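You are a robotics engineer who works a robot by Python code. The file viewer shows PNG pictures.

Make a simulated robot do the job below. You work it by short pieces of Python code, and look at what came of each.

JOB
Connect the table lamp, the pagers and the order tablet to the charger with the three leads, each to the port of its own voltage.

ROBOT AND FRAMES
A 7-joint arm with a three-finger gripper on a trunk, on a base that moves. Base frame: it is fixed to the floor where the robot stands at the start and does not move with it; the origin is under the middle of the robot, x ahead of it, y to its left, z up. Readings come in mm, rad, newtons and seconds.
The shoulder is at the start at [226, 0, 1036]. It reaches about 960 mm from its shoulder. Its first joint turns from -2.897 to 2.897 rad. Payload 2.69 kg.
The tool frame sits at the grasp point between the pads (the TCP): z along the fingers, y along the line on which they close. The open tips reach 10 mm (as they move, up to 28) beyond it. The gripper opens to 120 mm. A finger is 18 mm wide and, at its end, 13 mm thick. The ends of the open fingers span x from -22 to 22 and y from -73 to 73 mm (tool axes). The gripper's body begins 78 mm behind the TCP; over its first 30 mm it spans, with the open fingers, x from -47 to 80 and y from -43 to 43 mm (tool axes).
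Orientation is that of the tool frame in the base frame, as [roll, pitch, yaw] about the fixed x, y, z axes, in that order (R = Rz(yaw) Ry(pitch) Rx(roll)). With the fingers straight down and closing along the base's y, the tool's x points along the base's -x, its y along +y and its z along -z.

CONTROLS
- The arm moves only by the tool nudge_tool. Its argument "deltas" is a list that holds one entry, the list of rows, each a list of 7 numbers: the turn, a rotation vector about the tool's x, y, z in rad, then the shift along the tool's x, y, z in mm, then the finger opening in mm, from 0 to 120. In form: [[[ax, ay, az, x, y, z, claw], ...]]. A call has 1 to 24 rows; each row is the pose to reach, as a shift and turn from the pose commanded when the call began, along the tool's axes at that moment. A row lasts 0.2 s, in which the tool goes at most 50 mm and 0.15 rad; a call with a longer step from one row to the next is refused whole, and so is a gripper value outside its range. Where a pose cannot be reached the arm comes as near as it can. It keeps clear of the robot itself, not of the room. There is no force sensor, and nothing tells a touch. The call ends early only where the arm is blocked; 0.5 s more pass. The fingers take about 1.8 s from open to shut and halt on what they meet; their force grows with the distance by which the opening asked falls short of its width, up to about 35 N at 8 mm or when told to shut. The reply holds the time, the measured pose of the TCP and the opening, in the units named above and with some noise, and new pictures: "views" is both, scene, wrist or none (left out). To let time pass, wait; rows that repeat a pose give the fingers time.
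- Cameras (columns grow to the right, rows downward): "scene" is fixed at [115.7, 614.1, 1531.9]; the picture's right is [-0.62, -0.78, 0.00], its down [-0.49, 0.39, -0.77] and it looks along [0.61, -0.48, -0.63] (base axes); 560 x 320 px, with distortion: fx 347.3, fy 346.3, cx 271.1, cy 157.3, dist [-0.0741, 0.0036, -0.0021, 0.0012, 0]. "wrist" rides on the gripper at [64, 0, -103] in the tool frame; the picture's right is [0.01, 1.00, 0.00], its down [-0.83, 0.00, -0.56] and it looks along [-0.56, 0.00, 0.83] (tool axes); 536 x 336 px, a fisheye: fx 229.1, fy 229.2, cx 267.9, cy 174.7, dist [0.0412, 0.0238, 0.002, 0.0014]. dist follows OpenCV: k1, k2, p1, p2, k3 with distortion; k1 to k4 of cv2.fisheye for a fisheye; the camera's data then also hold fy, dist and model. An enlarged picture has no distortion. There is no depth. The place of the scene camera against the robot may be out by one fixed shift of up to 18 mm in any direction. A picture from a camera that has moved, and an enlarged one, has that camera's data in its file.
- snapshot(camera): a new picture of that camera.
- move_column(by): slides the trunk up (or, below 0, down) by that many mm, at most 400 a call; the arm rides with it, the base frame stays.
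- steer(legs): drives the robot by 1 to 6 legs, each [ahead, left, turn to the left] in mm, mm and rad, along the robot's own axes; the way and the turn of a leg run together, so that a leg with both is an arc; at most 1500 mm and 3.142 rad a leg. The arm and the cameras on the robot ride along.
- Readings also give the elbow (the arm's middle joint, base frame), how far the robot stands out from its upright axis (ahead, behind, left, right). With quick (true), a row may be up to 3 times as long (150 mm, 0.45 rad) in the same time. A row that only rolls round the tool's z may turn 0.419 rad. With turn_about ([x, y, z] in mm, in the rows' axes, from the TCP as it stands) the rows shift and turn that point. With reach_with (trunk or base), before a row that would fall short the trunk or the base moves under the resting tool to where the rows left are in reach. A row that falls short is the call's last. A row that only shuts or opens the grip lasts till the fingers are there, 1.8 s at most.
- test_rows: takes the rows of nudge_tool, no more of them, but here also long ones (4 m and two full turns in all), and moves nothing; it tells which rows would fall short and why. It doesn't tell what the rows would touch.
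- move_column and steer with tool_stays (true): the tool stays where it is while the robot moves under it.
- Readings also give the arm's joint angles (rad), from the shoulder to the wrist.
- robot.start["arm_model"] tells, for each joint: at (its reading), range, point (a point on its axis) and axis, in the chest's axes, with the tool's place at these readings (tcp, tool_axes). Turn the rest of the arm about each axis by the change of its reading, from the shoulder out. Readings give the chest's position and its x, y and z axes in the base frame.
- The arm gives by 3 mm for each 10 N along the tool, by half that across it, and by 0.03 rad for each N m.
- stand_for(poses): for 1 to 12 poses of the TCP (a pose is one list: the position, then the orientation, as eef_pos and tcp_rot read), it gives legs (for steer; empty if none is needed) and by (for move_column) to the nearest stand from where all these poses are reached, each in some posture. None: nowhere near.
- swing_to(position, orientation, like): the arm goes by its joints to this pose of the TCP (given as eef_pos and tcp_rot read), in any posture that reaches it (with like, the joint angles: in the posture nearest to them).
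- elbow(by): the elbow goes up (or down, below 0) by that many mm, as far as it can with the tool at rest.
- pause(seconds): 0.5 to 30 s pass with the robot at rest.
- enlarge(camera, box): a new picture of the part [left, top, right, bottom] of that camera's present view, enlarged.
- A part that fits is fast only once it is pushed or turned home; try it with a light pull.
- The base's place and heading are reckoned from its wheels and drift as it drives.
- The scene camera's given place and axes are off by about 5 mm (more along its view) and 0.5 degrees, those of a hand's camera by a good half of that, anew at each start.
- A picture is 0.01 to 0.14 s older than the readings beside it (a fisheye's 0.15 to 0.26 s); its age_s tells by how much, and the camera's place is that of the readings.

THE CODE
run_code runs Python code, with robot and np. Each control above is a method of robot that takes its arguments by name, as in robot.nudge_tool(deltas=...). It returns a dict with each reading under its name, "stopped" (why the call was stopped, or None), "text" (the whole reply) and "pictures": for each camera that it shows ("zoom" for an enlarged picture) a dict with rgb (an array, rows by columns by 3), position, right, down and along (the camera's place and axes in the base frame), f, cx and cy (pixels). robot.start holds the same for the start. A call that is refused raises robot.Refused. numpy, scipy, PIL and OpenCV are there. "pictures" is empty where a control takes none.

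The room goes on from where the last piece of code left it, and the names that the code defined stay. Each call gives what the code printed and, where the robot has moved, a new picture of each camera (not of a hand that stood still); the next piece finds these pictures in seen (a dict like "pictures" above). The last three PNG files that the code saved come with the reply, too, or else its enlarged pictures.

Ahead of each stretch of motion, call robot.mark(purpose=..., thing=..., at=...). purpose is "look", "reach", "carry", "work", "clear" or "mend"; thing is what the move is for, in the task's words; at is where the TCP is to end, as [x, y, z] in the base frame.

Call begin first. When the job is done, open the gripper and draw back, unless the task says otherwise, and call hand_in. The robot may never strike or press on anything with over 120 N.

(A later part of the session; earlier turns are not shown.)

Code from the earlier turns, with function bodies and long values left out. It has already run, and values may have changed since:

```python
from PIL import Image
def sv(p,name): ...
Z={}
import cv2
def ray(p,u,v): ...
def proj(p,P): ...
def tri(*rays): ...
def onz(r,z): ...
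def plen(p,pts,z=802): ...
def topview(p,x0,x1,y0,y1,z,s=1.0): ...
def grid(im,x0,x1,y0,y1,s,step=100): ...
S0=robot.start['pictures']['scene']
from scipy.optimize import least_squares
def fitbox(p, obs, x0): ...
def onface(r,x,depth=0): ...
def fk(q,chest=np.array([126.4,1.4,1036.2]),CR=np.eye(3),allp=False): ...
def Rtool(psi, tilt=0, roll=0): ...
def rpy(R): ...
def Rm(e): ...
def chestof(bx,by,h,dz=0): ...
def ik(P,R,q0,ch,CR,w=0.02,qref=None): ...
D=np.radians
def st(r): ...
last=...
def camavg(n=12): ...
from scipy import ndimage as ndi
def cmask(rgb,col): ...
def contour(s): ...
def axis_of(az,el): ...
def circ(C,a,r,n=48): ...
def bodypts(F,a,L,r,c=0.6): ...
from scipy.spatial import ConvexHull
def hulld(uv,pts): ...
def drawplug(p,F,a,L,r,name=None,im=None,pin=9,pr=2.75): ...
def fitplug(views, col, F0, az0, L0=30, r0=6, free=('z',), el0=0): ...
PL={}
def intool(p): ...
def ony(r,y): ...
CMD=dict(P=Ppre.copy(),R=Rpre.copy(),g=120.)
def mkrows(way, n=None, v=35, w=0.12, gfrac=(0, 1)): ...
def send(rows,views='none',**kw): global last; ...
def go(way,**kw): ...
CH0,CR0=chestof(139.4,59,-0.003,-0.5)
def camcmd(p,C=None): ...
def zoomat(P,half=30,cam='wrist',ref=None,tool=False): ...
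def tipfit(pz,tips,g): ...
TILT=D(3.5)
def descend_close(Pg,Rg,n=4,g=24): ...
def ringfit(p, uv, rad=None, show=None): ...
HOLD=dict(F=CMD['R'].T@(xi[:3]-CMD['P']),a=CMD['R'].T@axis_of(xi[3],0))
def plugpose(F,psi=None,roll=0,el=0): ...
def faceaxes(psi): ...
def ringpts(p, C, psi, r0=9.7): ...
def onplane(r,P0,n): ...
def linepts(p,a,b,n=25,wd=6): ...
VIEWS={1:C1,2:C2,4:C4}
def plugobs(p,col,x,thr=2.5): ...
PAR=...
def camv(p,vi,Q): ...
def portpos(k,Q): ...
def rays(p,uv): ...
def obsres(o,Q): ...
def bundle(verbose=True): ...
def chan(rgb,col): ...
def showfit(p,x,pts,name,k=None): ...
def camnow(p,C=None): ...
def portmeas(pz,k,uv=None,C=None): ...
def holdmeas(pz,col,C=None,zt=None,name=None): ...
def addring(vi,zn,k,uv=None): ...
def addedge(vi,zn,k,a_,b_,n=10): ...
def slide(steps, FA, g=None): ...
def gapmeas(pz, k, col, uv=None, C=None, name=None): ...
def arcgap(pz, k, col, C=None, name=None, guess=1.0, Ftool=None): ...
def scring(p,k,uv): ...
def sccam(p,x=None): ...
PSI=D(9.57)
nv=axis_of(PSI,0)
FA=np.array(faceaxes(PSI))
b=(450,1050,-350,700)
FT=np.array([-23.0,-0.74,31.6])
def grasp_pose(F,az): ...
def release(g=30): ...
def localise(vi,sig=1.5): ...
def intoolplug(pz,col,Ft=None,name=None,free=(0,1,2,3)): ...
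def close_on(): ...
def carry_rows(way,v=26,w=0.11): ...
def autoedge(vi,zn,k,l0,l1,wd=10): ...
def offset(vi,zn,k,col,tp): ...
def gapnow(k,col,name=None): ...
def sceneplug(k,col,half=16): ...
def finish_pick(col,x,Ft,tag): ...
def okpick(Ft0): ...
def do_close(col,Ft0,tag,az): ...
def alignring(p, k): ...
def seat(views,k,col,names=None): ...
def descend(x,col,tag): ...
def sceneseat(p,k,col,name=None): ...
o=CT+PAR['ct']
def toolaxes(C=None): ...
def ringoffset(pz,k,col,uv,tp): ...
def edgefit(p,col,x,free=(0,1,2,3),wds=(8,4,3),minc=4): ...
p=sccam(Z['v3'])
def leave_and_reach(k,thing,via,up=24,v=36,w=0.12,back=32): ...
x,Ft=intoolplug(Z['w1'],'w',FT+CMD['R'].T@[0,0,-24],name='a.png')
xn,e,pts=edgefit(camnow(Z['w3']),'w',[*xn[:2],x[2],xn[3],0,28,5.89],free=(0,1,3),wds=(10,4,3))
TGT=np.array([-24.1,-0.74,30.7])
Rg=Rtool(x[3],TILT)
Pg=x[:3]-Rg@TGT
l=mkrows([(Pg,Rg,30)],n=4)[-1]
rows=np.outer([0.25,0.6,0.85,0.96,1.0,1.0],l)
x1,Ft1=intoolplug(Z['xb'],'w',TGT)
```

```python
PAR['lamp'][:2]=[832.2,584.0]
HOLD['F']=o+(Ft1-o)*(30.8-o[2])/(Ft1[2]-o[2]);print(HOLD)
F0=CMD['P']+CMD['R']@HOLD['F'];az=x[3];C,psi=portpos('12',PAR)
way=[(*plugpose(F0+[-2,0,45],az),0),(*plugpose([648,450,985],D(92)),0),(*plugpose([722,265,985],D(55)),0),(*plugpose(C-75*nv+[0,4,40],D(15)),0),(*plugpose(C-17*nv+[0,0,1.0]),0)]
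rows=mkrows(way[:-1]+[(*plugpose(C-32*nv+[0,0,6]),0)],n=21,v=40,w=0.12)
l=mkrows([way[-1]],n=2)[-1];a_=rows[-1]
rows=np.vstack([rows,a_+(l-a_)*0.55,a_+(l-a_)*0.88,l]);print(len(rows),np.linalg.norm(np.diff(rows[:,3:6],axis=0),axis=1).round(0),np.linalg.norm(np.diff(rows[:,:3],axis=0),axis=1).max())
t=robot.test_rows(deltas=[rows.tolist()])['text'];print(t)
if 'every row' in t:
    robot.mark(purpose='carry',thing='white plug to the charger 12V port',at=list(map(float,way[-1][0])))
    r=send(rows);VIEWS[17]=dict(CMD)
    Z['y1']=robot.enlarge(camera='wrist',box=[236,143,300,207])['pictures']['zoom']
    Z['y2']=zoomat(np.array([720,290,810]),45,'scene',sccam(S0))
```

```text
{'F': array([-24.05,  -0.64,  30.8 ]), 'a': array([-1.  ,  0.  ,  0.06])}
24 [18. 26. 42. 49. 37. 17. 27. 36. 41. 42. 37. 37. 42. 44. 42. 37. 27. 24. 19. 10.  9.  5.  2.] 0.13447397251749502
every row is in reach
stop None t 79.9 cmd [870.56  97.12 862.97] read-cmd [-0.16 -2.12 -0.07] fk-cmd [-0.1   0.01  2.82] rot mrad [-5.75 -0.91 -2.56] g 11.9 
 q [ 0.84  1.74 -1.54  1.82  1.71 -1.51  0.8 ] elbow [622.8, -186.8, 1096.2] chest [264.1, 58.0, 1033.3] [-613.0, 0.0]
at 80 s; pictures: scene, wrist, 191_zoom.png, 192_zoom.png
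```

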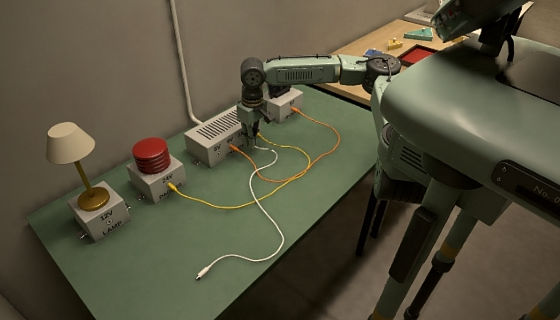

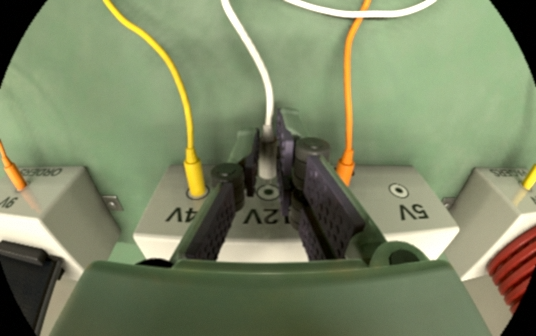

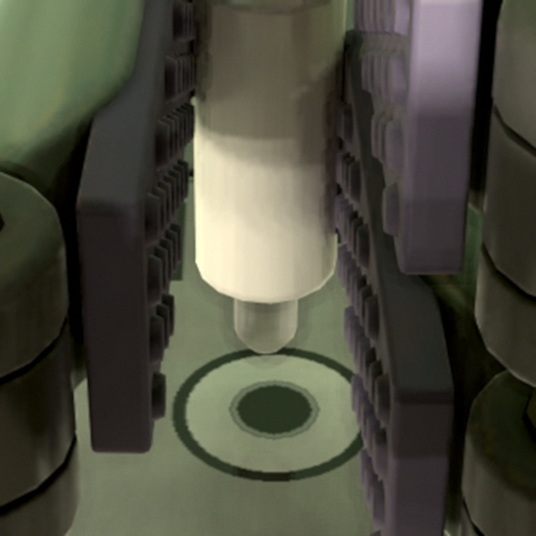

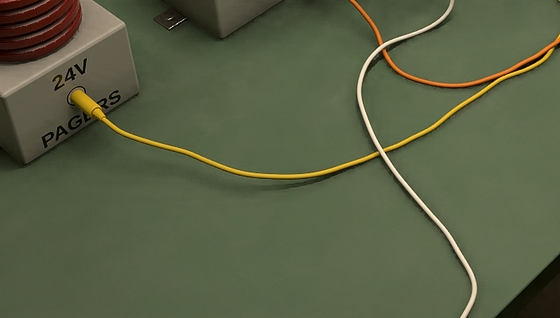

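```python
Z['y3']=robot.enlarge(camera='wrist',box=[325,145,420,215])['pictures']['zoom']
Z['y4']=robot.enlarge(camera='wrist',box=[155,140,225,210])['pictures']['zoom']
Z['y5']=zoomat(portpos('pag',PAR)[0]-15*nv,14,'scene',sccam(S0))
addring(17,'y1','12',(274,413));addring(17,'y3','5');localise(17);autoedge(17,'y3','5',-22,25);autoedge(17,'y4','24',-32,-18);localise(17)
dF,dT=offset(17,'y1','12','w',(266,351))
ringoffset(Z['y1'],'12','w',(274,413),(266,351))
PAR['pag'][:2]=[862.9,399.0]
try:sceneseat(Z['y5'],'pag','y')
except Exception as ex:print(ex)
```

```text
17 y1 12 [913.5  104.65 832.42] 8.582 0.057 79
17 y3 5 [894.86 211.01 832.69] 8.46 0.035 90
view 17 [ 0.09 -1.1  -0.01] [-5.1   5.14  0.09] 0.36
edge [180.69 190.15 421.39 190.44] [180.69 189.25] [421.39 189.64]
edge [164.49 190.39 273.31 190.52] [164.5  189.09] [273.32 185.22]
view 17 [ 0.16 -1.2  -0.36] [-6.73  1.12 -1.46] 0.47
port-F [17.02  0.91 -0.61] port-tip [ 7.5   0.75 -0.61] Ftool [-24.1   -0.58  30.8 ] az 9.5
by ring alone [17.74  0.87 -1.37] (np.float64(8.529), np.float64(0.057), 79)
Ftool [-24.09  -0.58  30.8 ] ring alone [913.59 104.66 832.32] (np.float64(8.582), np.float64(0.057), 79) [17.76  0.86 -1.38]
by face plane [912.8  104.52 833.22] [16.95  0.85 -0.48]
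by height [912.12 104.39 834.  ] [16.26  0.84  0.3 ]
tip [ 9.54  0.14 -0.  ]
pag gap -0.72 pitch 5.8 r 5.87 0.17 (np.float64(8.45), np.float64(0.033), 67)
at 80 s; pictures: 194_zoom.png, 195_zoom.png, 196_zoom.png
```

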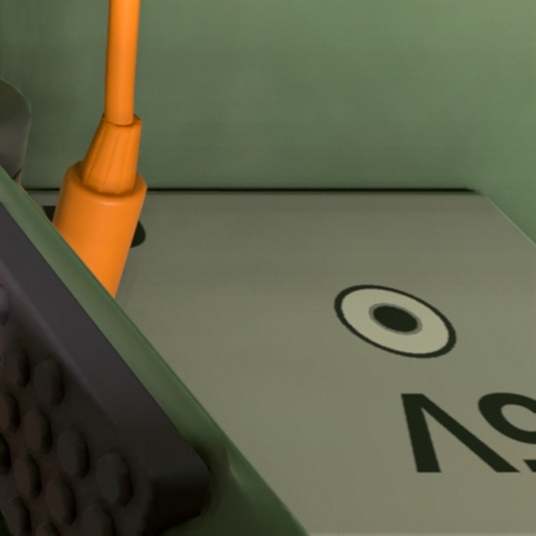

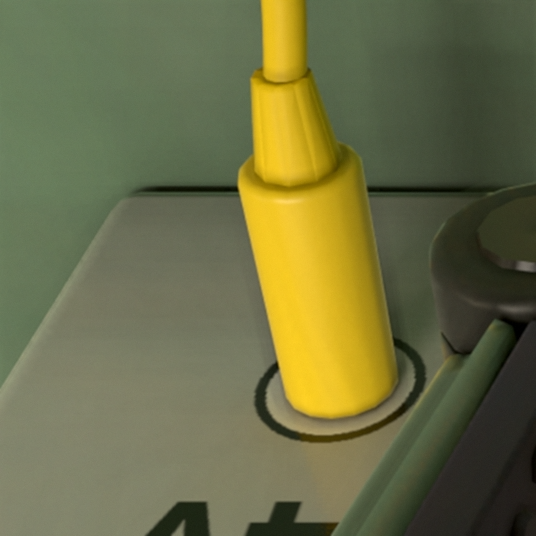

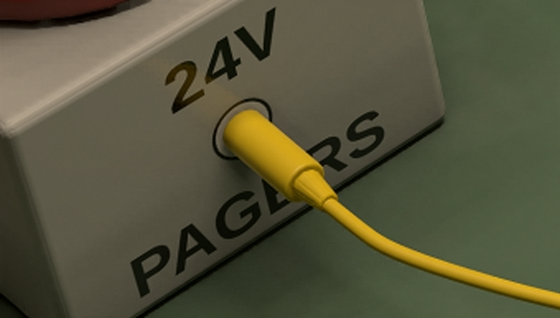

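```python
Z['y6']=robot.enlarge(camera='wrist',box=[232,122,304,194])['pictures']['zoom']
def prof(pz,c0=255,c1=280):
    g=np.asarray(pz['rgb']).astype(float)[:,c0:c1].mean((1,2));return ndi.gaussian_filter1d(g,1)
im=np.hstack([Z['xb']['rgb'][:,170:370],Z['y6']['rgb'][:,170:370]]).astype(np.uint8).copy()
for yy in range(0,536,50):cv2.line(im,(190,yy),(210,yy),(255,0,0),1)
Image.fromarray(cv2.resize(im,None,fx=1.8,fy=1.8,interpolation=cv2.INTER_CUBIC)).save('a.png')
for zn in ('xb','y6'):
    d=np.gradient(prof(Z[zn]));print(zn,[(int(i),round(d[i],1)) for i in range(2,534) if abs(d[i])>1.2 and abs(d[i])>=abs(d[i-1]) and abs(d[i])>abs(d[i+1])])
```

```text
xb [(22, np.float64(-3.6)), (30, np.float64(-8.6)), (34, np.float64(16.9)), (41, np.float64(1.3)), (147, np.float64(-7.5)), (159, np.float64(10.7)), (168, np.float64(2.3)), (173, np.float64(-3.7)), (425, np.float64(-18.3)), (435, np.float64(2.4)), (469, np.float64(-5.3))]
y6 [(22, np.float64(-4.2)), (30, np.float64(-14.1)), (34, np.float64(16.2)), (42, np.float64(2.3)), (61, np.float64(-2.8)), (88, np.float64(-5.0)), (98, np.float64(-3.4)), (105, np.float64(-2.7)), (145, np.float64(-3.6)), (155, np.float64(5.1)), (165, np.float64(-1.6)), (282, np.float64(3.9)), (297, np.float64(1.4)), (305, np.float64(3.4)), (425, np.float64(-18.2)), (436, np.float64(3.2)), (469, np.float64(-11.8)), (472, np.float64(14.6)), (481, np.float64(1.9)), (485, np.float64(1.3)), (495, np.float64(-8.4)), (499, np.float64(-12.0))]
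at 80 s; pictures: a.png
```

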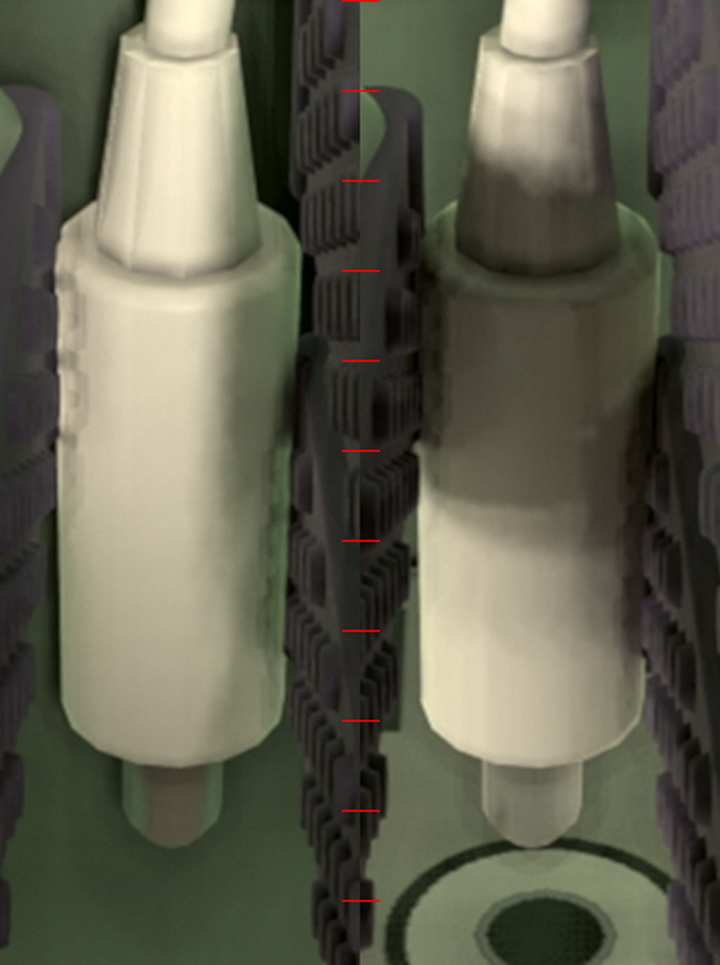

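```python
robot.mark(purpose='work',thing='white plug into the charger 12V port',at=list(map(float,CMD['P']+FA.T@[17.2,0.4,0])))
r=slide([(3,0.4,0),(6,0.4,0),(9.3,0.4,0),(12.5,0.4,0)],FA)
g,Z['z1']=gapnow('12','w')
Z['z2']=robot.enlarge(camera='wrist',box=[232,122,304,194])['pictures']['zoom']
for zn in ('z2',):
    d=np.gradient(prof(Z[zn]));print(zn,[(int(i),round(float(d[i]),1)) for i in range(2,534) if abs(d[i])>3 and abs(d[i])>=abs(d[i-1]) and abs(d[i])>abs(d[i+1])])
```

```text
stop None t 81.1 cmd [882.82  99.59 862.97] read-cmd [-2.32 -0.69  0.33] fk-cmd [-1.32  1.39  1.96] rot mrad [-7.8   4.1  -3.54] g 11.9 
 q [ 0.81  1.74 -1.54  1.77  1.7  -1.52  0.78] elbow [631.7, -178.1, 1093.0] chest [263.6, 58.0, 1033.4] [-613.0, 0.0]
gap 6.55 side -0.00 score -119.7 hand lag [2.54 0.15 1.  ] Ftool [-24.54  -0.89  30.83]
z2 [(25, -11.7), (29, 18.5), (83, -4.4), (91, -4.0), (99, -6.0), (141, -4.9), (150, 7.7), (283, 3.7), (307, 3.4), (428, -22.1), (439, 3.3), (453, -3.5), (462, -11.0), (467, 12.6), (472, 5.5), (501, -20.9), (509, 14.7)]
at 81 s; pictures: scene, wrist, 199_zoom.png, 200_zoom.png
```

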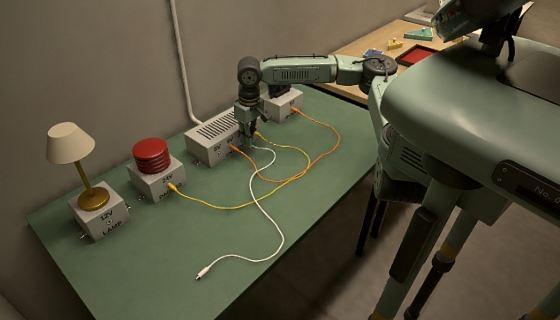

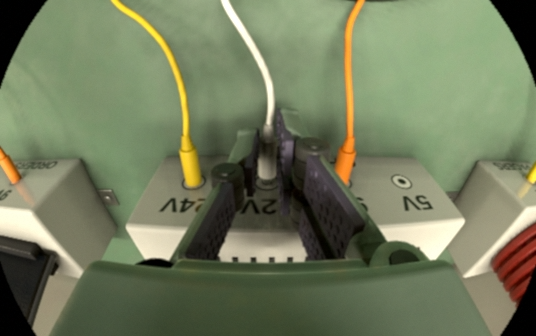

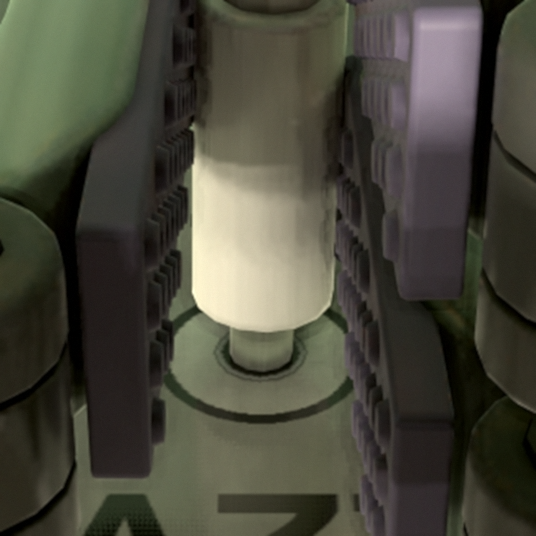

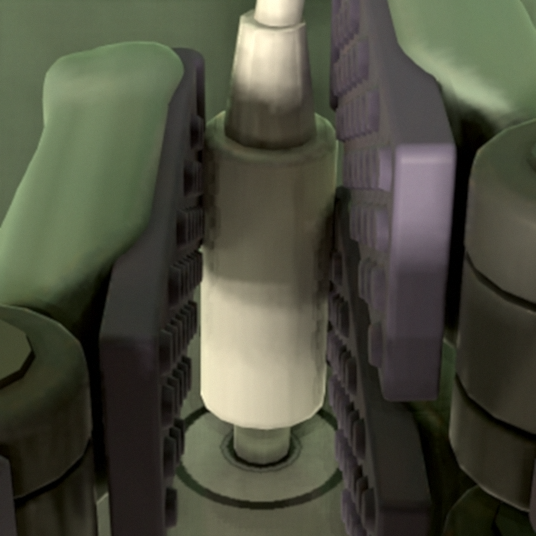

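```python
r=slide([(2.7,-0.3,0.5),(5.4,-0.3,0.5),(8.1,-0.3,0.5),(10.2,-0.3,0.5)],FA)
g,Z['z3']=gapnow('12','w')
if g<-0.25:
    r=slide([(-3.5,0,0),(-6.8,0,0)],FA)
    g,Z['z4']=gapnow('12','w')
```

```text
stop None t 82.3 cmd [892.92 100.99 863.47] read-cmd [-5.82 -1.89  0.73] fk-cmd [-4.55  0.14  1.92] rot mrad [-1.83 20.09 -4.54] g 11.9 
 q [ 0.79  1.74 -1.55  1.73  1.71 -1.54  0.77] elbow [636.6, -169.8, 1091.0] chest [262.7, 57.8, 1033.2] [-613.0, 0.0]
gap -0.45 side 0.10 score -90.1 hand lag [ 5.72 -0.05  1.5 ] Ftool [-24.52  -0.89  30.83]
stop None t 83.0 cmd [886.22  99.86 863.47] read-cmd [ 0.38 -0.56  0.23] fk-cmd [-0.16  1.72  1.8 ] rot mrad [ 1.56  1.09 -0.56] g 11.9 
 q [ 0.8   1.74 -1.54  1.76  1.7  -1.53  0.79] elbow [635.2, -175.3, 1094.1] chest [264.5, 58.9, 1033.7] [-613.0, 0.0]
gap -0.20 side -0.00 score -89.1 hand lag [-0.82 -0.15  1.5 ] Ftool [-24.53  -0.89  30.83]
at 83 s; pictures: scene, wrist, 203_zoom.png, 205_zoom.png
```

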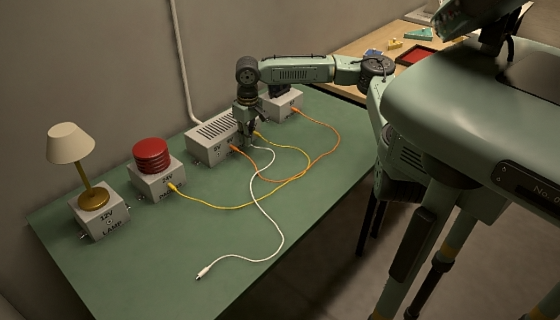

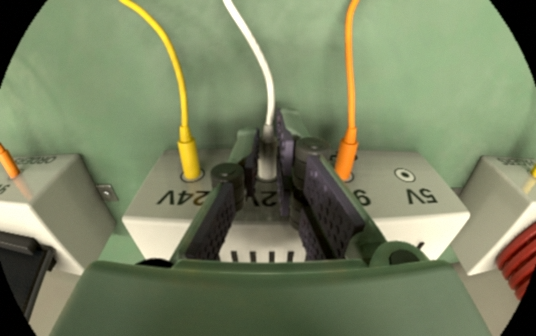

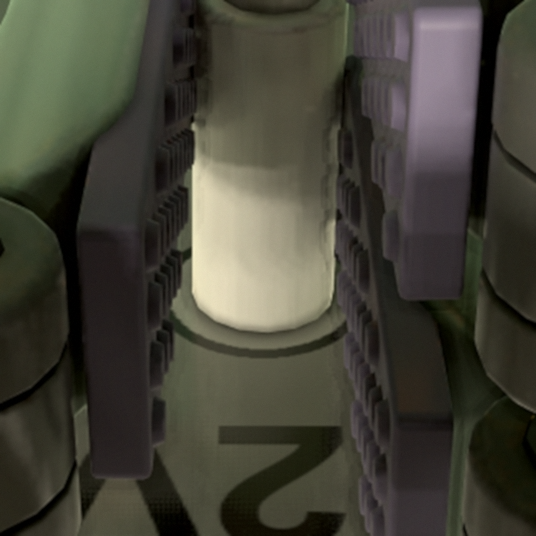

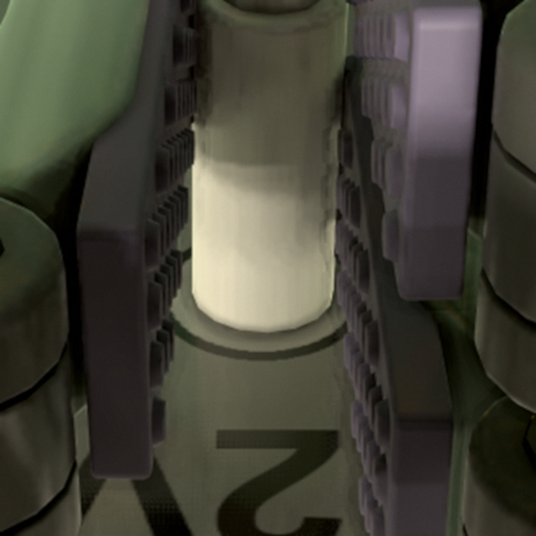

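```python
Z['A1']=zoomat(portpos('24',PAR)[0]-12*nv,28);Z['A2']=zoomat(portpos('9',PAR)[0]-12*nv,28)
for zn,k,col in (('A1','24','y'),('A2','9','o')):
    try:seat([camnow(Z[zn])],k,col)
    except Exception as ex:print(k,ex)
Z['A3']=robot.enlarge(camera='scene',box=[168,240,228,286])['pictures']['zoom']
Image.fromarray(np.hstack([Z['A1']['rgb'],Z['A2']['rgb']]).astype(np.uint8)).save('a.png')
Image.fromarray(np.vstack([Z['v3']['rgb'],Z['A3']['rgb']]).astype(np.uint8)).save('b.png')
Image.fromarray(grid(topview(sccam(robot.snapshot(camera='scene')['pictures']['scene']),*b,797,1.2),*b,1.2)).save('top.png')
```

```text
one view, on axis: gap -0.53 yaw 0.3 pitch 6.7 r 6.06 0.62 (np.float64(8.52), np.float64(0.035), 66)
24 joint gap,side,down [-0.22 -0.17  0.05] yaw,pitch [-0.67  2.81] r 6.0 0.09
 one view, on axis: gap 0.20 yaw 0.4 pitch -0.2 r 5.98 0.16 (np.float64(8.62), np.float64(0.047), 29)
9 joint gap,side,down [0.13 0.01 0.03] yaw,pitch [0.18 0.09] r 5.98 0.1
at 83 s; pictures: a.png, b.png, top.png
```

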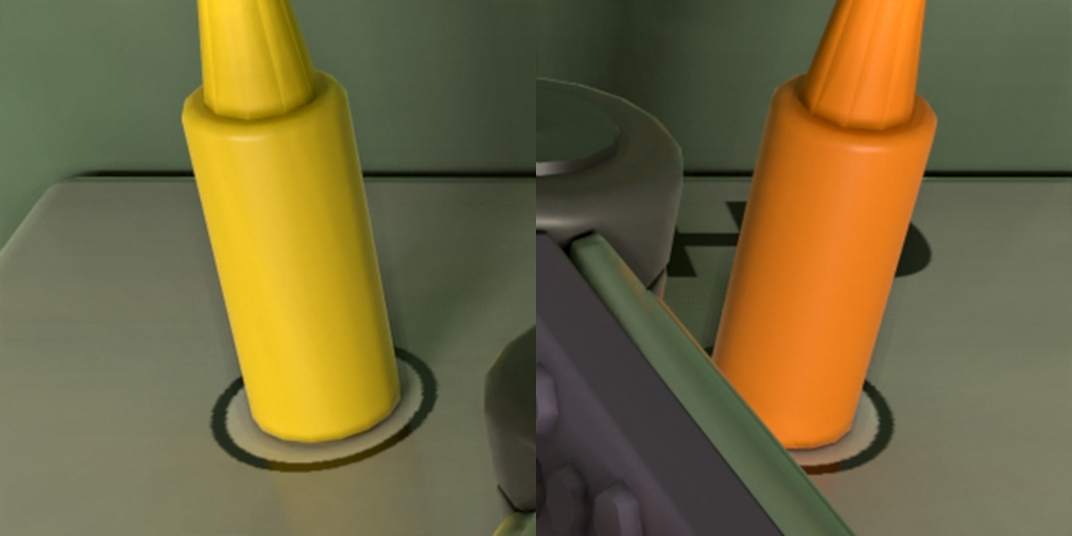

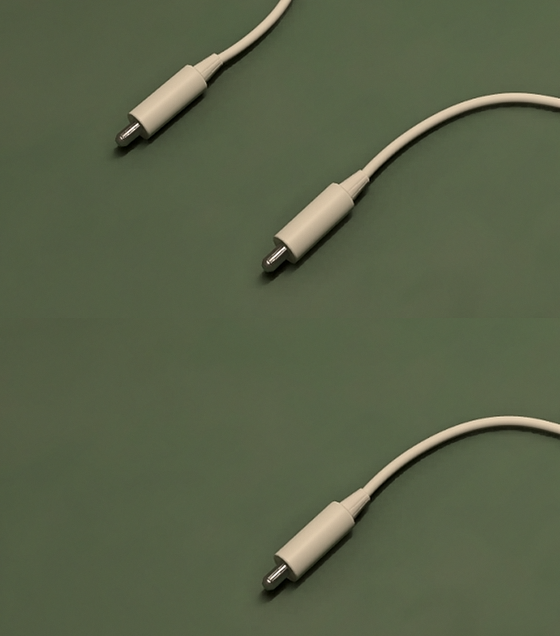

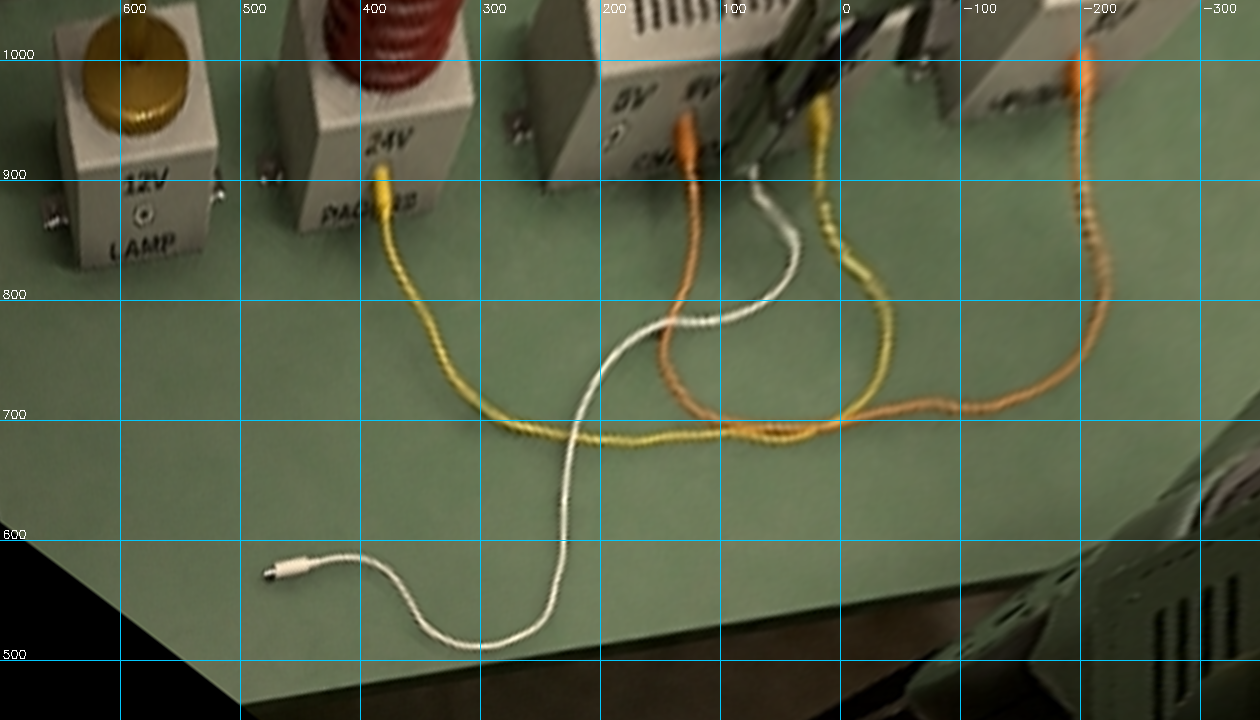

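```python
FT=np.array([-24.1,-0.74,30.9])
r=leave_and_reach('w_near','white lead, plug for the table lamp',[(np.array([790,185,925.]),Rtool(D(36),TILT)),(np.array([615,400,900.]),Rtool(D(90),TILT))],v=40,w=0.13,back=36)
Z['B1']=robot.enlarge(camera='wrist',box=[228,105,308,185])['pictures']['zoom']
x,Ft=intoolplug(Z['B1'],'w',FT+CMD['R'].T@[0,0,-24],name='a.png')
```

```text
20 37.7 0.148
every row is in reach
stop None t 83.8 cmd [886.22  99.86 863.47] read-cmd [-0.12 -0.06 -0.07] fk-cmd [-0.16  1.72  1.8 ] rot mrad [ 1.56  1.09 -0.56] g 29.4 
 q [ 0.8   1.74 -1.54  1.76  1.7  -1.53  0.79] elbow [635.2, -175.3, 1094.1] chest [264.3, 58.9, 1033.8] [-613.0, 0.0]
20 37.7 0.148
stop None t 88.1 cmd [575.9  445.74 854.19] read-cmd [-0.1  -0.04 -0.79] fk-cmd [-0.77  1.21 -0.85] rot mrad [-0.62  5.09 -0.38] g 29.4 
 q [-0.02  1.72 -1.52  2.04  1.72 -1.49  0.27] elbow [718.3, 100.1, 1091.4] chest [262.8, 57.7, 1036.0] [-613.0, 0.0]
Ftool [-23.39   0.46  54.28] az rel 0.08 0.1 189
at 88 s; pictures: scene, wrist, a.png
```

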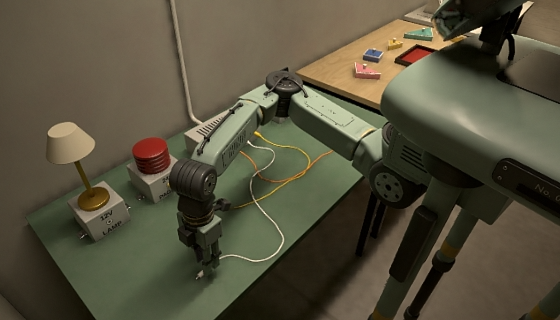

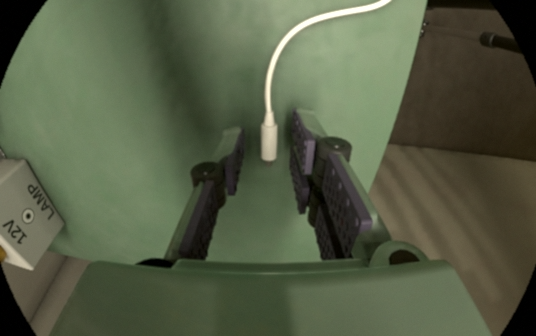

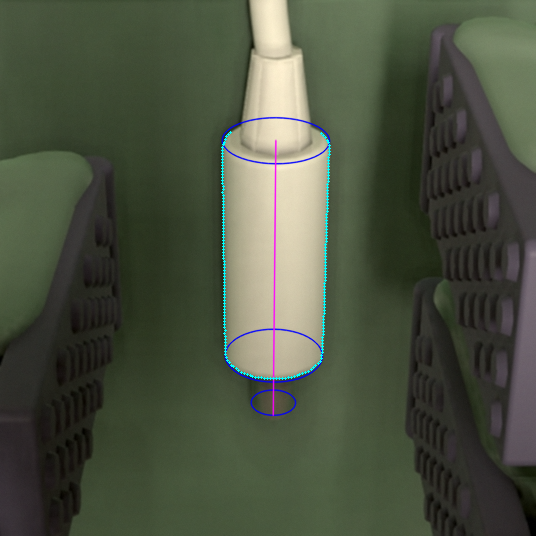

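```python
Rg=Rtool(x[3],TILT);Pg=x[:3]-Rg@TGT
l=mkrows([(Pg,Rg,30)],n=4)[-1];rows=np.outer([0.25,0.6,0.85,0.96,1.0,1.0],l);rows[:,6]=30;rows[-1,6]=0
r=send(rows)
Z['Cb']=robot.enlarge(camera='wrist',box=[232,122,304,194])['pictures']['zoom']
x1,Ft1=intoolplug(Z['Cb'],'w',TGT)
HOLD['F']=o+(Ft1-o)*(30.8-o[2])/(Ft1[2]-o[2]);print(HOLD)
F0=CMD['P']+CMD['R']@HOLD['F'];az=x[3];C,psi=portpos('lamp',PAR);ROLL=D(30)
way=[(*plugpose(F0+[0,2,28],az),0),(*plugpose([660,555,858],D(58),ROLL*0.45),0),(*plugpose(C-60*nv+[0,-1,8],D(15),ROLL*0.95),0),(*plugpose(C-17*nv+[0,0,1.3],None,ROLL),0)]
rows=carry_rows(way,w=0.125)
print(robot.test_rows(deltas=[rows.tolist()])['text'])
shade=C+55*nv;print('shade axis',shade[:2])
q=np.array(last['joint angles'])
for P,R,_ in way+[(*plugpose(C+5*nv,None,ROLL),0)]:
    q,e=ik(P,R,q,CH0,CR0);pts=fk(q,CH0,CR0,True)[2]
    dmin=min(np.linalg.norm((P-R[:,2]*s-shade)[:2]) for s in range(130,300,10));print(q,round(e,2),'elbow',pts[3],'wrist',pts[5],'hand axis to shade axis',dmin.round(0))
```

```text
stop None t 90.2 cmd [574.6  446.19 830.6 ] read-cmd [ 0.   -0.19  0.2 ] fk-cmd [0.52 0.88 1.28] rot mrad [-0.54  5.09  0.97] g 12.2 
 q [-0.02  1.71 -1.57  2.05  1.68 -1.45  0.28] elbow [719.5, 99.4, 1085.9] chest [263.2, 58.7, 1035.6] [-613.0, 0.0]
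Ftool [-24.98  -0.89  33.08] az rel -1.23 0.51 175
{'F': array([-23.47,  -0.9 ,  30.8 ]), 'a': array([-1.  ,  0.  ,  0.06])}
23 19.4 0.141
every row is in reach
shade axis [886.43 593.14]
[-0.02  1.74 -1.52  2.04  1.73 -1.48  0.27] 0.0 elbow [ 717.83  100.72 1097.47] wrist [ 577.64  434.17 1093.56] hand axis to shade axis 346.0
[-0.1   1.71 -1.5   1.62  1.85 -1.43  0.72] 0.0 elbow [ 714.74  129.27 1088.23] wrist [ 690.43  489.18 1115.21] hand axis to shade axis 219.0
[ 0.03  1.62 -1.52  1.58  1.7  -1.12  1.29] 0.0 elbow [ 724.33   83.11 1054.55] wrist [ 767.06  441.82 1073.43] hand axis to shade axis 162.0
[ 0.    1.6  -1.53  1.47  1.68 -1.09  1.29] 0.0 elbow [ 723.96   91.45 1047.51] wrist [ 798.08  445.15 1063.38] hand axis to shade axis 131.0
[-0.02  1.59 -1.52  1.38  1.7  -1.11  1.22] 0.0 elbow [ 723.09  100.71 1044.01] wrist [ 819.78  448.82 1062.08] hand axis to shade axis 115.0
at 90 s; pictures: scene, wrist, 217_zoom.png
```

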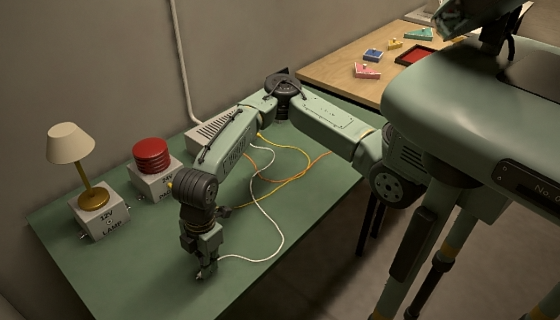

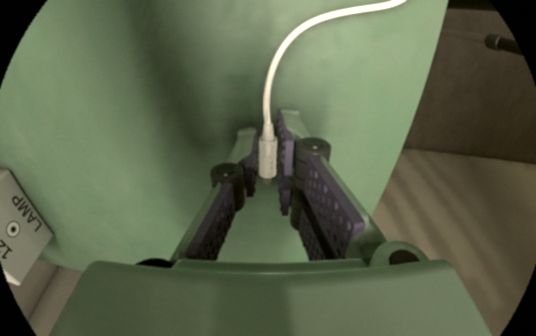

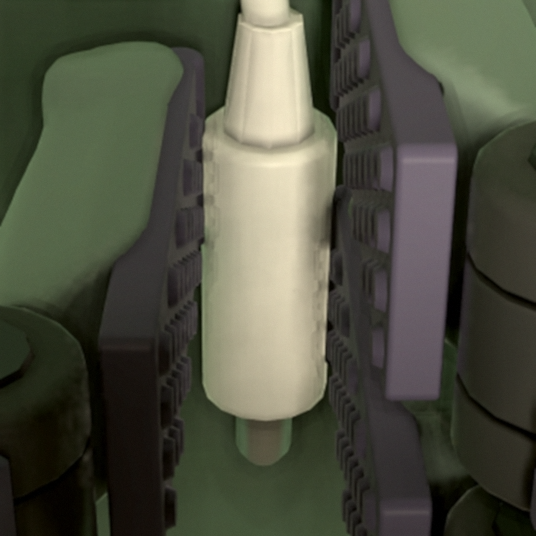

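```python
HOLD['F']=o+(Ft1-o)*(31.3-o[2])/(Ft1[2]-o[2]);print(HOLD)
F0=CMD['P']+CMD['R']@HOLD['F']
way=[(*plugpose(F0+[0,2,28],az),0),(*plugpose([660,555,858],D(58),ROLL*0.45),0),(*plugpose(C-60*nv+[0,-1,8],D(15),ROLL*0.95),0),(*plugpose(C-17*nv+[0,0,1.5],None,ROLL),0)]
robot.mark(purpose='carry',thing='white plug to the table lamp',at=list(map(float,way[-1][0])))
r=send(carry_rows(way,w=0.125));VIEWS[19]=dict(CMD)
Z['D1']=robot.enlarge(camera='wrist',box=[236,143,300,207])['pictures']['zoom']
Z['D2']=robot.enlarge(camera='wrist',box=[232,122,304,194])['pictures']['zoom']
Z['D3']=robot.enlarge(camera='scene',box=[35,110,215,250])['pictures']['zoom']
```

```text
{'F': array([-23.8,  -0.9,  31.3]), 'a': array([-1.  ,  0.  ,  0.06])}
23 19.4 0.141
stop None t 95.1 cmd [792.47 562.99 860.45] read-cmd [-1.37 -0.39 -1.65] fk-cmd [-0.08  0.31 -3.59] rot mrad [ 2.97 -2.39  1.92] g 12.2 
 q [ 0.    1.6  -1.54  1.47  1.68 -1.09  1.3 ] elbow [727.0, 91.4, 1053.1] chest [263.5, 58.0, 1038.4] [-613.0, 0.0]
at 95 s; pictures: scene, wrist, 221_zoom.png, 222_zoom.png, 223_zoom.png
```

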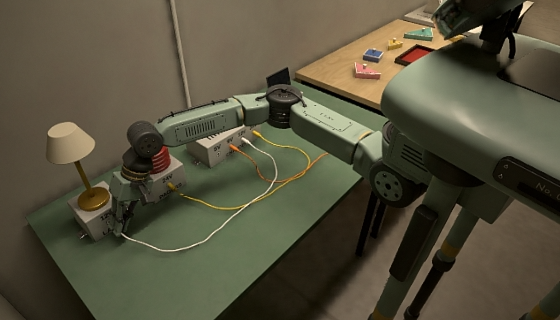

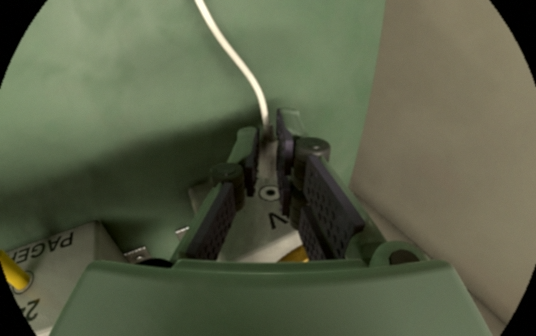

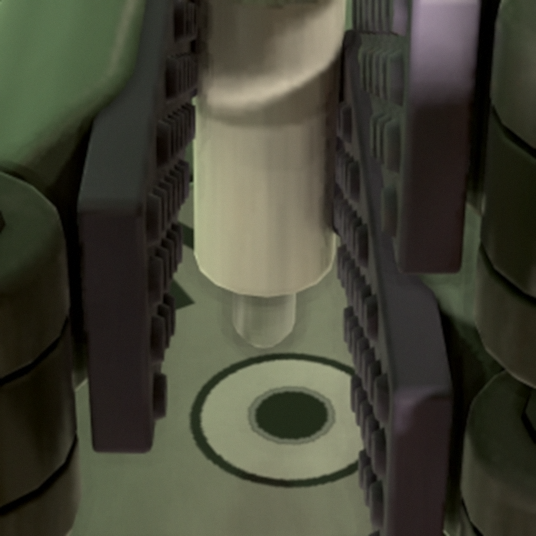

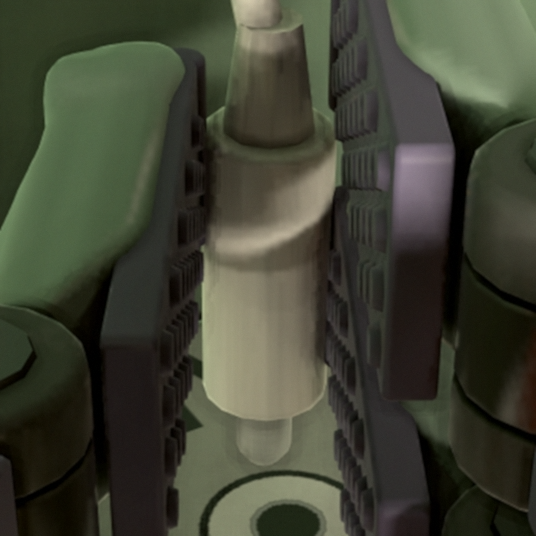

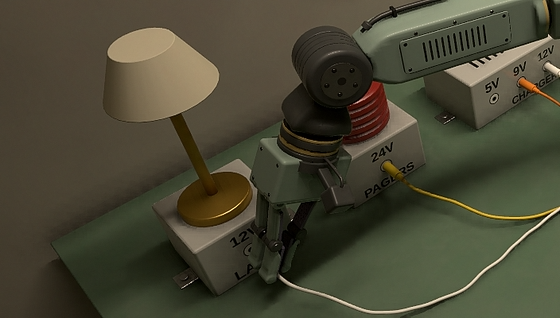

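```python
TA=toolaxes()
ringoffset(Z['D1'],'lamp','w',(291,417),(264,346))
Z['D4']=robot.enlarge(camera='wrist',box=[0,240,60,300])['pictures']['zoom']
try:seat([camnow(Z['D4'])],'pag','y',['a.png'])
except Exception as ex:print(ex)
```

```text
Ftool [-23.84  -0.68  31.3 ] ring alone [832.9  586.55 835.4 ] (np.float64(8.805), np.float64(0.069), 76) [18.08  2.45 -0.16]
by face plane [831.91 585.72 836.47] [16.96  2.42  1.09]
by height [834.2  587.64 834.  ] [19.55  2.49 -1.8 ]
tip [ 9.62  0.06 -0.  ]
 one view, on axis: gap -0.16 yaw -3.1 pitch -0.1 r 5.78 0.29 (np.float64(8.36), np.float64(0.053), 66)
pag joint gap,side,down [-0.23 -0.05  0.16] yaw,pitch [-2.59 -0.3 ] r 5.8 0.11
at 95 s; pictures: a.png
```

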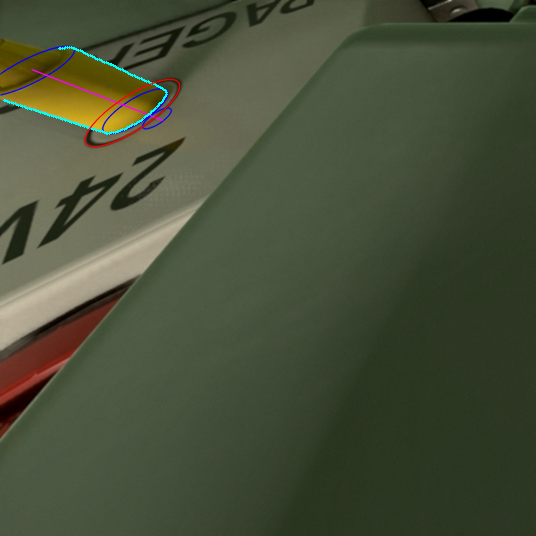

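```python
robot.mark(purpose='work',thing='white plug into the table lamp',at=list(map(float,CMD['P']+TA.T@[17.3,2.4,1.0])))
r=slide([(2,1.8,0.7),(3.8,2.45,1.0),(5.6,2.45,1.0),(7.6,2.45,1.0),(10,2.45,1.0),(12.4,2.45,1.0)],TA)
g,Z['E1']=gapnow('lamp','w')
Z['E2']=robot.enlarge(camera='wrist',box=[232,122,304,194])['pictures']['zoom']
```

```text
stop None t 96.7 cmd [804.43 566.65 862.54] read-cmd [-2.13  0.55 -0.34] fk-cmd [-2.29  0.71 -3.21] rot mrad [4.81 3.44 1.82] g 12.2 
 q [-0.02  1.59 -1.53  1.41  1.7  -1.11  1.26] elbow [724.2, 98.5, 1049.6] chest [263.2, 57.9, 1038.4] [-613.0, 0.0]
gap 5.05 side -0.20 score -98.4 hand lag [0.53 1.68 3.49] Ftool [-23.87  -0.7   31.42]
at 97 s; pictures: scene, wrist, 227_zoom.png, 228_zoom.png
```

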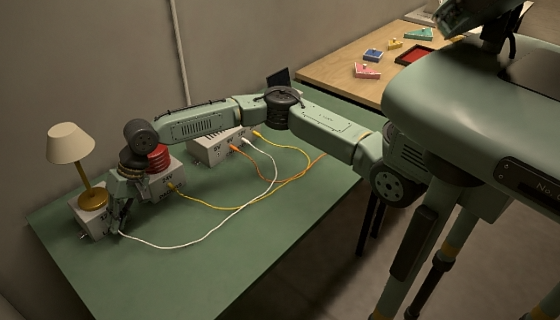

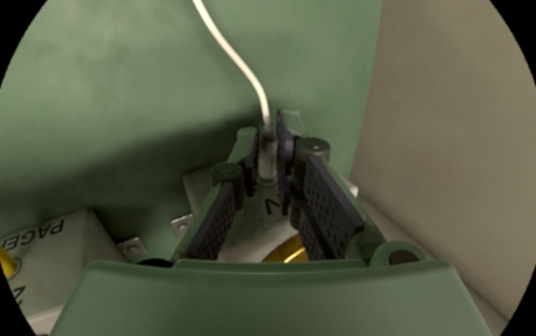

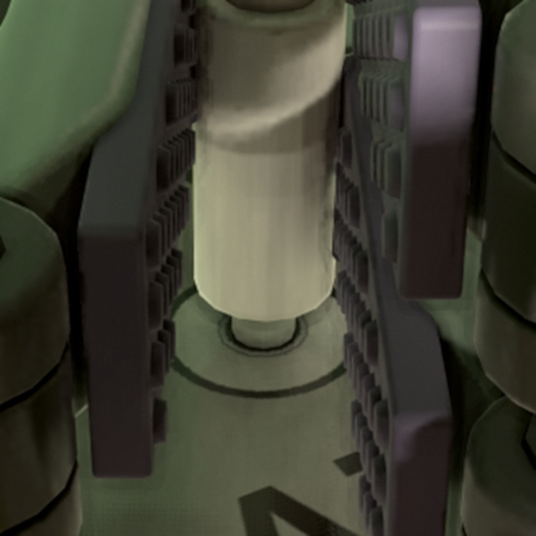

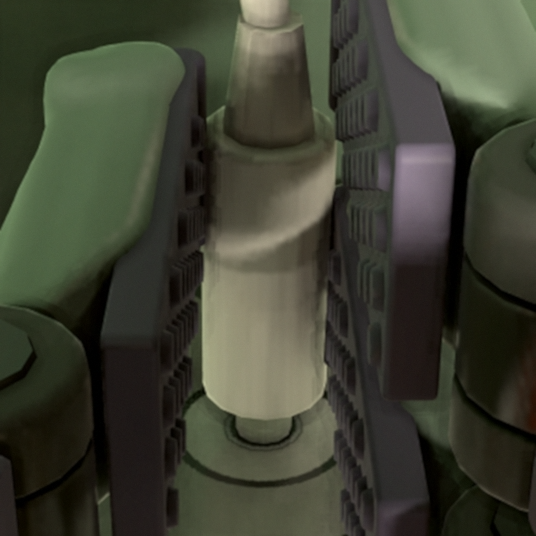

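```python
r=slide([(2.5,0,0),(5,0,0),(7.4,0,0),(9.2,0,0)],TA)
g,Z['E3']=gapnow('lamp','w')
if g<-0.25:
    r=slide([(-3,0,0),(-5.8,0,0)],TA)
    g,Z['E4']=gapnow('lamp','w')
```

```text
stop None t 97.7 cmd [813.5  568.18 862.54] read-cmd [-5.8  -0.88  1.26] fk-cmd [-5.58  0.7  -2.98] rot mrad [7.71 8.78 2.57] g 12.2 
 q [-0.03  1.59 -1.52  1.38  1.71 -1.12  1.23] elbow [720.7, 104.8, 1045.1] chest [263.0, 57.7, 1038.5] [-613.0, 0.0]
gap -0.60 side -0.20 score -81.8 hand lag [3.97 1.57 3.49] Ftool [-23.76  -0.8   31.36]
stop None t 98.3 cmd [807.78 567.21 862.54] read-cmd [-0.28  0.09  0.96] fk-cmd [-0.63  1.46 -3.1 ] rot mrad [ 3.02 -2.02  3.29] g 12.2 
 q [-0.02  1.6  -1.54  1.4   1.71 -1.1   1.24] elbow [721.7, 99.3, 1050.5] chest [263.6, 58.2, 1038.9] [-613.0, 0.0]
gap -0.60 side -0.20 score -79.7 hand lag [-1.84  1.55  3.49] Ftool [-23.75  -0.81  31.35]
at 98 s; pictures: scene, wrist, 231_zoom.png, 233_zoom.png
```

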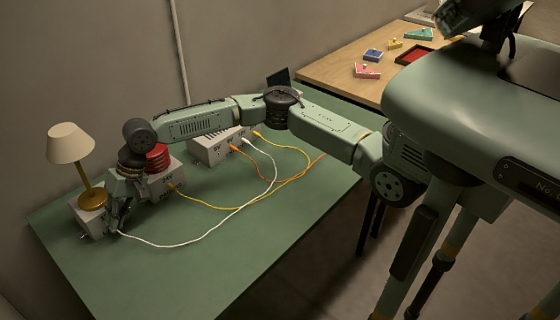

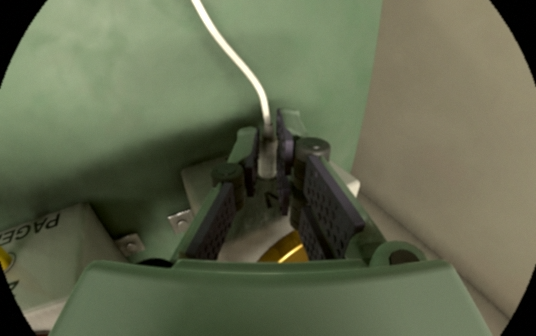

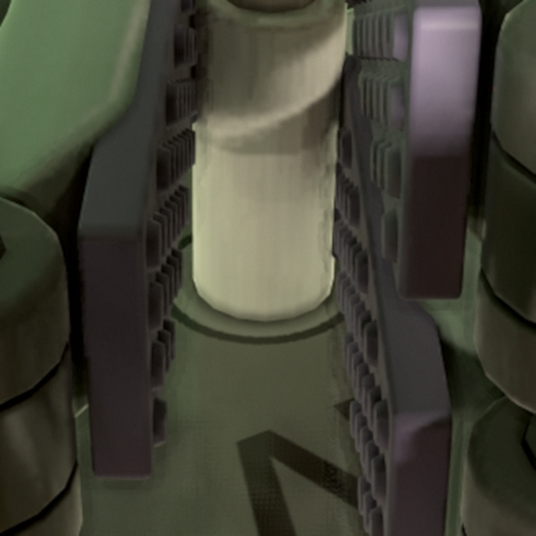

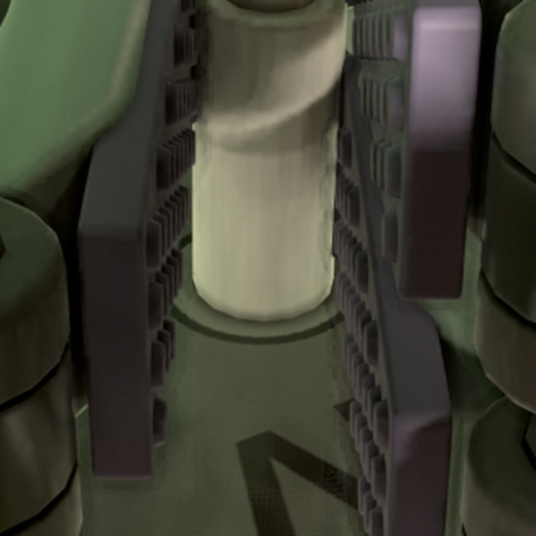

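```python
Z['F0']=zoomat(portpos('pag',PAR)[0]-15*nv,14,'scene',sccam(S0))
Pend=np.array([645,480,985.])
robot.mark(purpose='clear',thing='white plug in the table lamp',at=list(map(float,Pend)))
way=[(CMD['P']-CMD['R'][:,2]*40-nv*10,CMD['R'],30),(Pend,Rtool(PSI,TILT),120)]
rows=mkrows(way,v=28,w=0.1);rows[:,6]=30;rows[4:,6]=np.minimum(120,30+15*np.arange(1,len(rows)-3));print(len(rows),rows[:,3:])
t=robot.test_rows(deltas=[rows.tolist()])['text'];print(t)
if 'every row' in t and rows[-1,6]==120:
    send([[0,0,0,0,0,0,30]]);r=send(rows)
```

```text
12 [[   1.09   -0.     -7.56   30.  ]
 [   4.49   -0.    -24.05   30.  ]
 [  11.35    0.01  -43.62   30.  ]
 [  20.99    0.24  -60.77   30.  ]
 [  33.48    0.82  -77.28   45.  ]
 [  48.82    1.72  -92.86   60.  ]
 [  66.97    2.91 -107.19   75.  ]
 [  87.91    4.38 -119.98   90.  ]
 [ 111.59    6.1  -130.93  105.  ]
 [ 137.44    8.02 -139.57  120.  ]
 [ 157.14    9.5  -144.25  120.  ]
 [ 166.42   10.19 -145.96  120.  ]]
every row is in reach
stop None t 99.1 cmd [807.78 567.21 862.54] read-cmd [-0.08  0.69 -0.14] fk-cmd [-0.64  1.9  -2.98] rot mrad [ 2.86 -1.39  0.19] g 29.7 
 q [-0.02  1.6  -1.54  1.4   1.7  -1.1   1.25] elbow [721.7, 99.3, 1050.5] chest [263.5, 58.1, 1038.9] [-613.0, 0.0]
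stop None t 102.1 cmd [645. 480. 985.] read-cmd [ 0.3 -0.5  0.1] fk-cmd [-0.33  0.86  0.84] rot mrad [-0.5  -3.91  1.43] g 119.9 
 q [-0.1   1.95 -1.42  1.69  1.9  -1.67  1.66] elbow [691.5, 121.4, 1174.2] chest [262.9, 58.0, 1035.3] [-613.0, 0.0]
at 102 s; pictures: scene, wrist, 235_zoom.png
```

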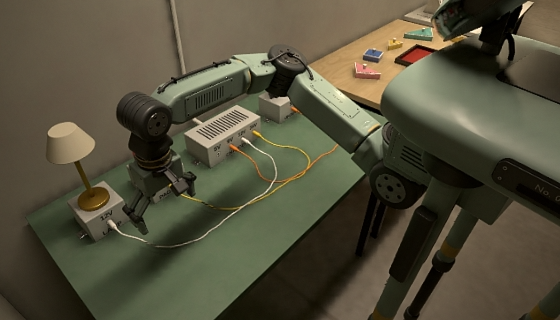

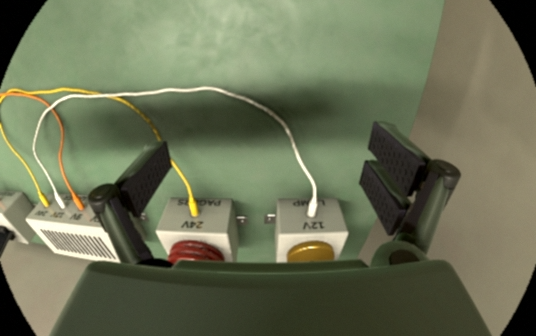

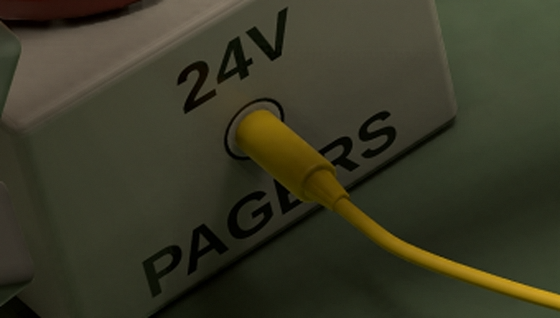

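```python
Z['G1']=zoomat(portpos('12',PAR)[0]-12*nv+[0,15,0],19,'scene',sccam(S0))
Z['G2']=zoomat(portpos('lamp',PAR)[0]-12*nv,16,'scene',sccam(S0))
Z['G3']=zoomat(portpos('ord',PAR)[0]-12*nv,16,'scene',sccam(S0))
Z['G4']=zoomat(portpos('pag',PAR)[0]-10*nv,24);Z['G5']=zoomat(portpos('lamp',PAR)[0]-10*nv,24)
for zn,k,col in (('G1','24','y'),('G1','12','w'),('G1','9','o'),('G2','lamp','w'),('G3','ord','o'),('F0','pag','y')):
    try:sceneseat(Z[zn],k,col)
    except Exception as ex:print(k,'no fit',ex)
for zn,k,col in (('G4','pag','y'),('G5','lamp','w')):
    try:seat([camnow(Z[zn])],k,col)
    except Exception as ex:print(k,'no fit',ex)
Image.fromarray(np.vstack([Z[k]['rgb'] for k in ('G1','G2','G3')]).astype(np.uint8)).save('a.png')
Image.fromarray(np.hstack([Z[k]['rgb'] for k in ('G4','G5')]).astype(np.uint8)).save('b.png')
```

```text
24 gap -0.21 pitch 4.2 r 5.87 0.11 (np.float64(8.47), np.float64(0.038), 66)
12 gap -0.11 pitch 3.9 r 5.95 0.12 (np.float64(8.5), np.float64(0.038), 65)
9 gap -0.16 pitch -0.1 r 5.86 0.11 (np.float64(8.5), np.float64(0.04), 66)
lamp gap -0.98 pitch 5.8 r 5.96 0.15 (np.float64(8.51), np.float64(0.035), 67)
ord gap -0.19 pitch 2.1 r 5.85 0.12 (np.float64(8.57), np.float64(0.047), 64)
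pag gap -0.66 pitch 5.6 r 5.88 0.17 (np.float64(8.46), np.float64(0.034), 66)
 one view, on axis: gap -0.29 yaw -1.1 pitch 1.3 r 5.94 0.19 (np.float64(8.54), np.float64(0.047), 67)
pag joint gap,side,down [-0.28 -0.06  0.01] yaw,pitch [-0.95  1.27] r 5.94 0.13
 one view, on axis: gap -0.39 yaw -0.9 pitch -0.8 r 5.94 0.35 (np.float64(8.64), np.float64(0.023), 67)
lamp joint gap,side,down [-0.42 -0.18 -0.04] yaw,pitch [-0.41 -0.48] r 5.94 0.15
at 102 s; pictures: a.png, b.png
```

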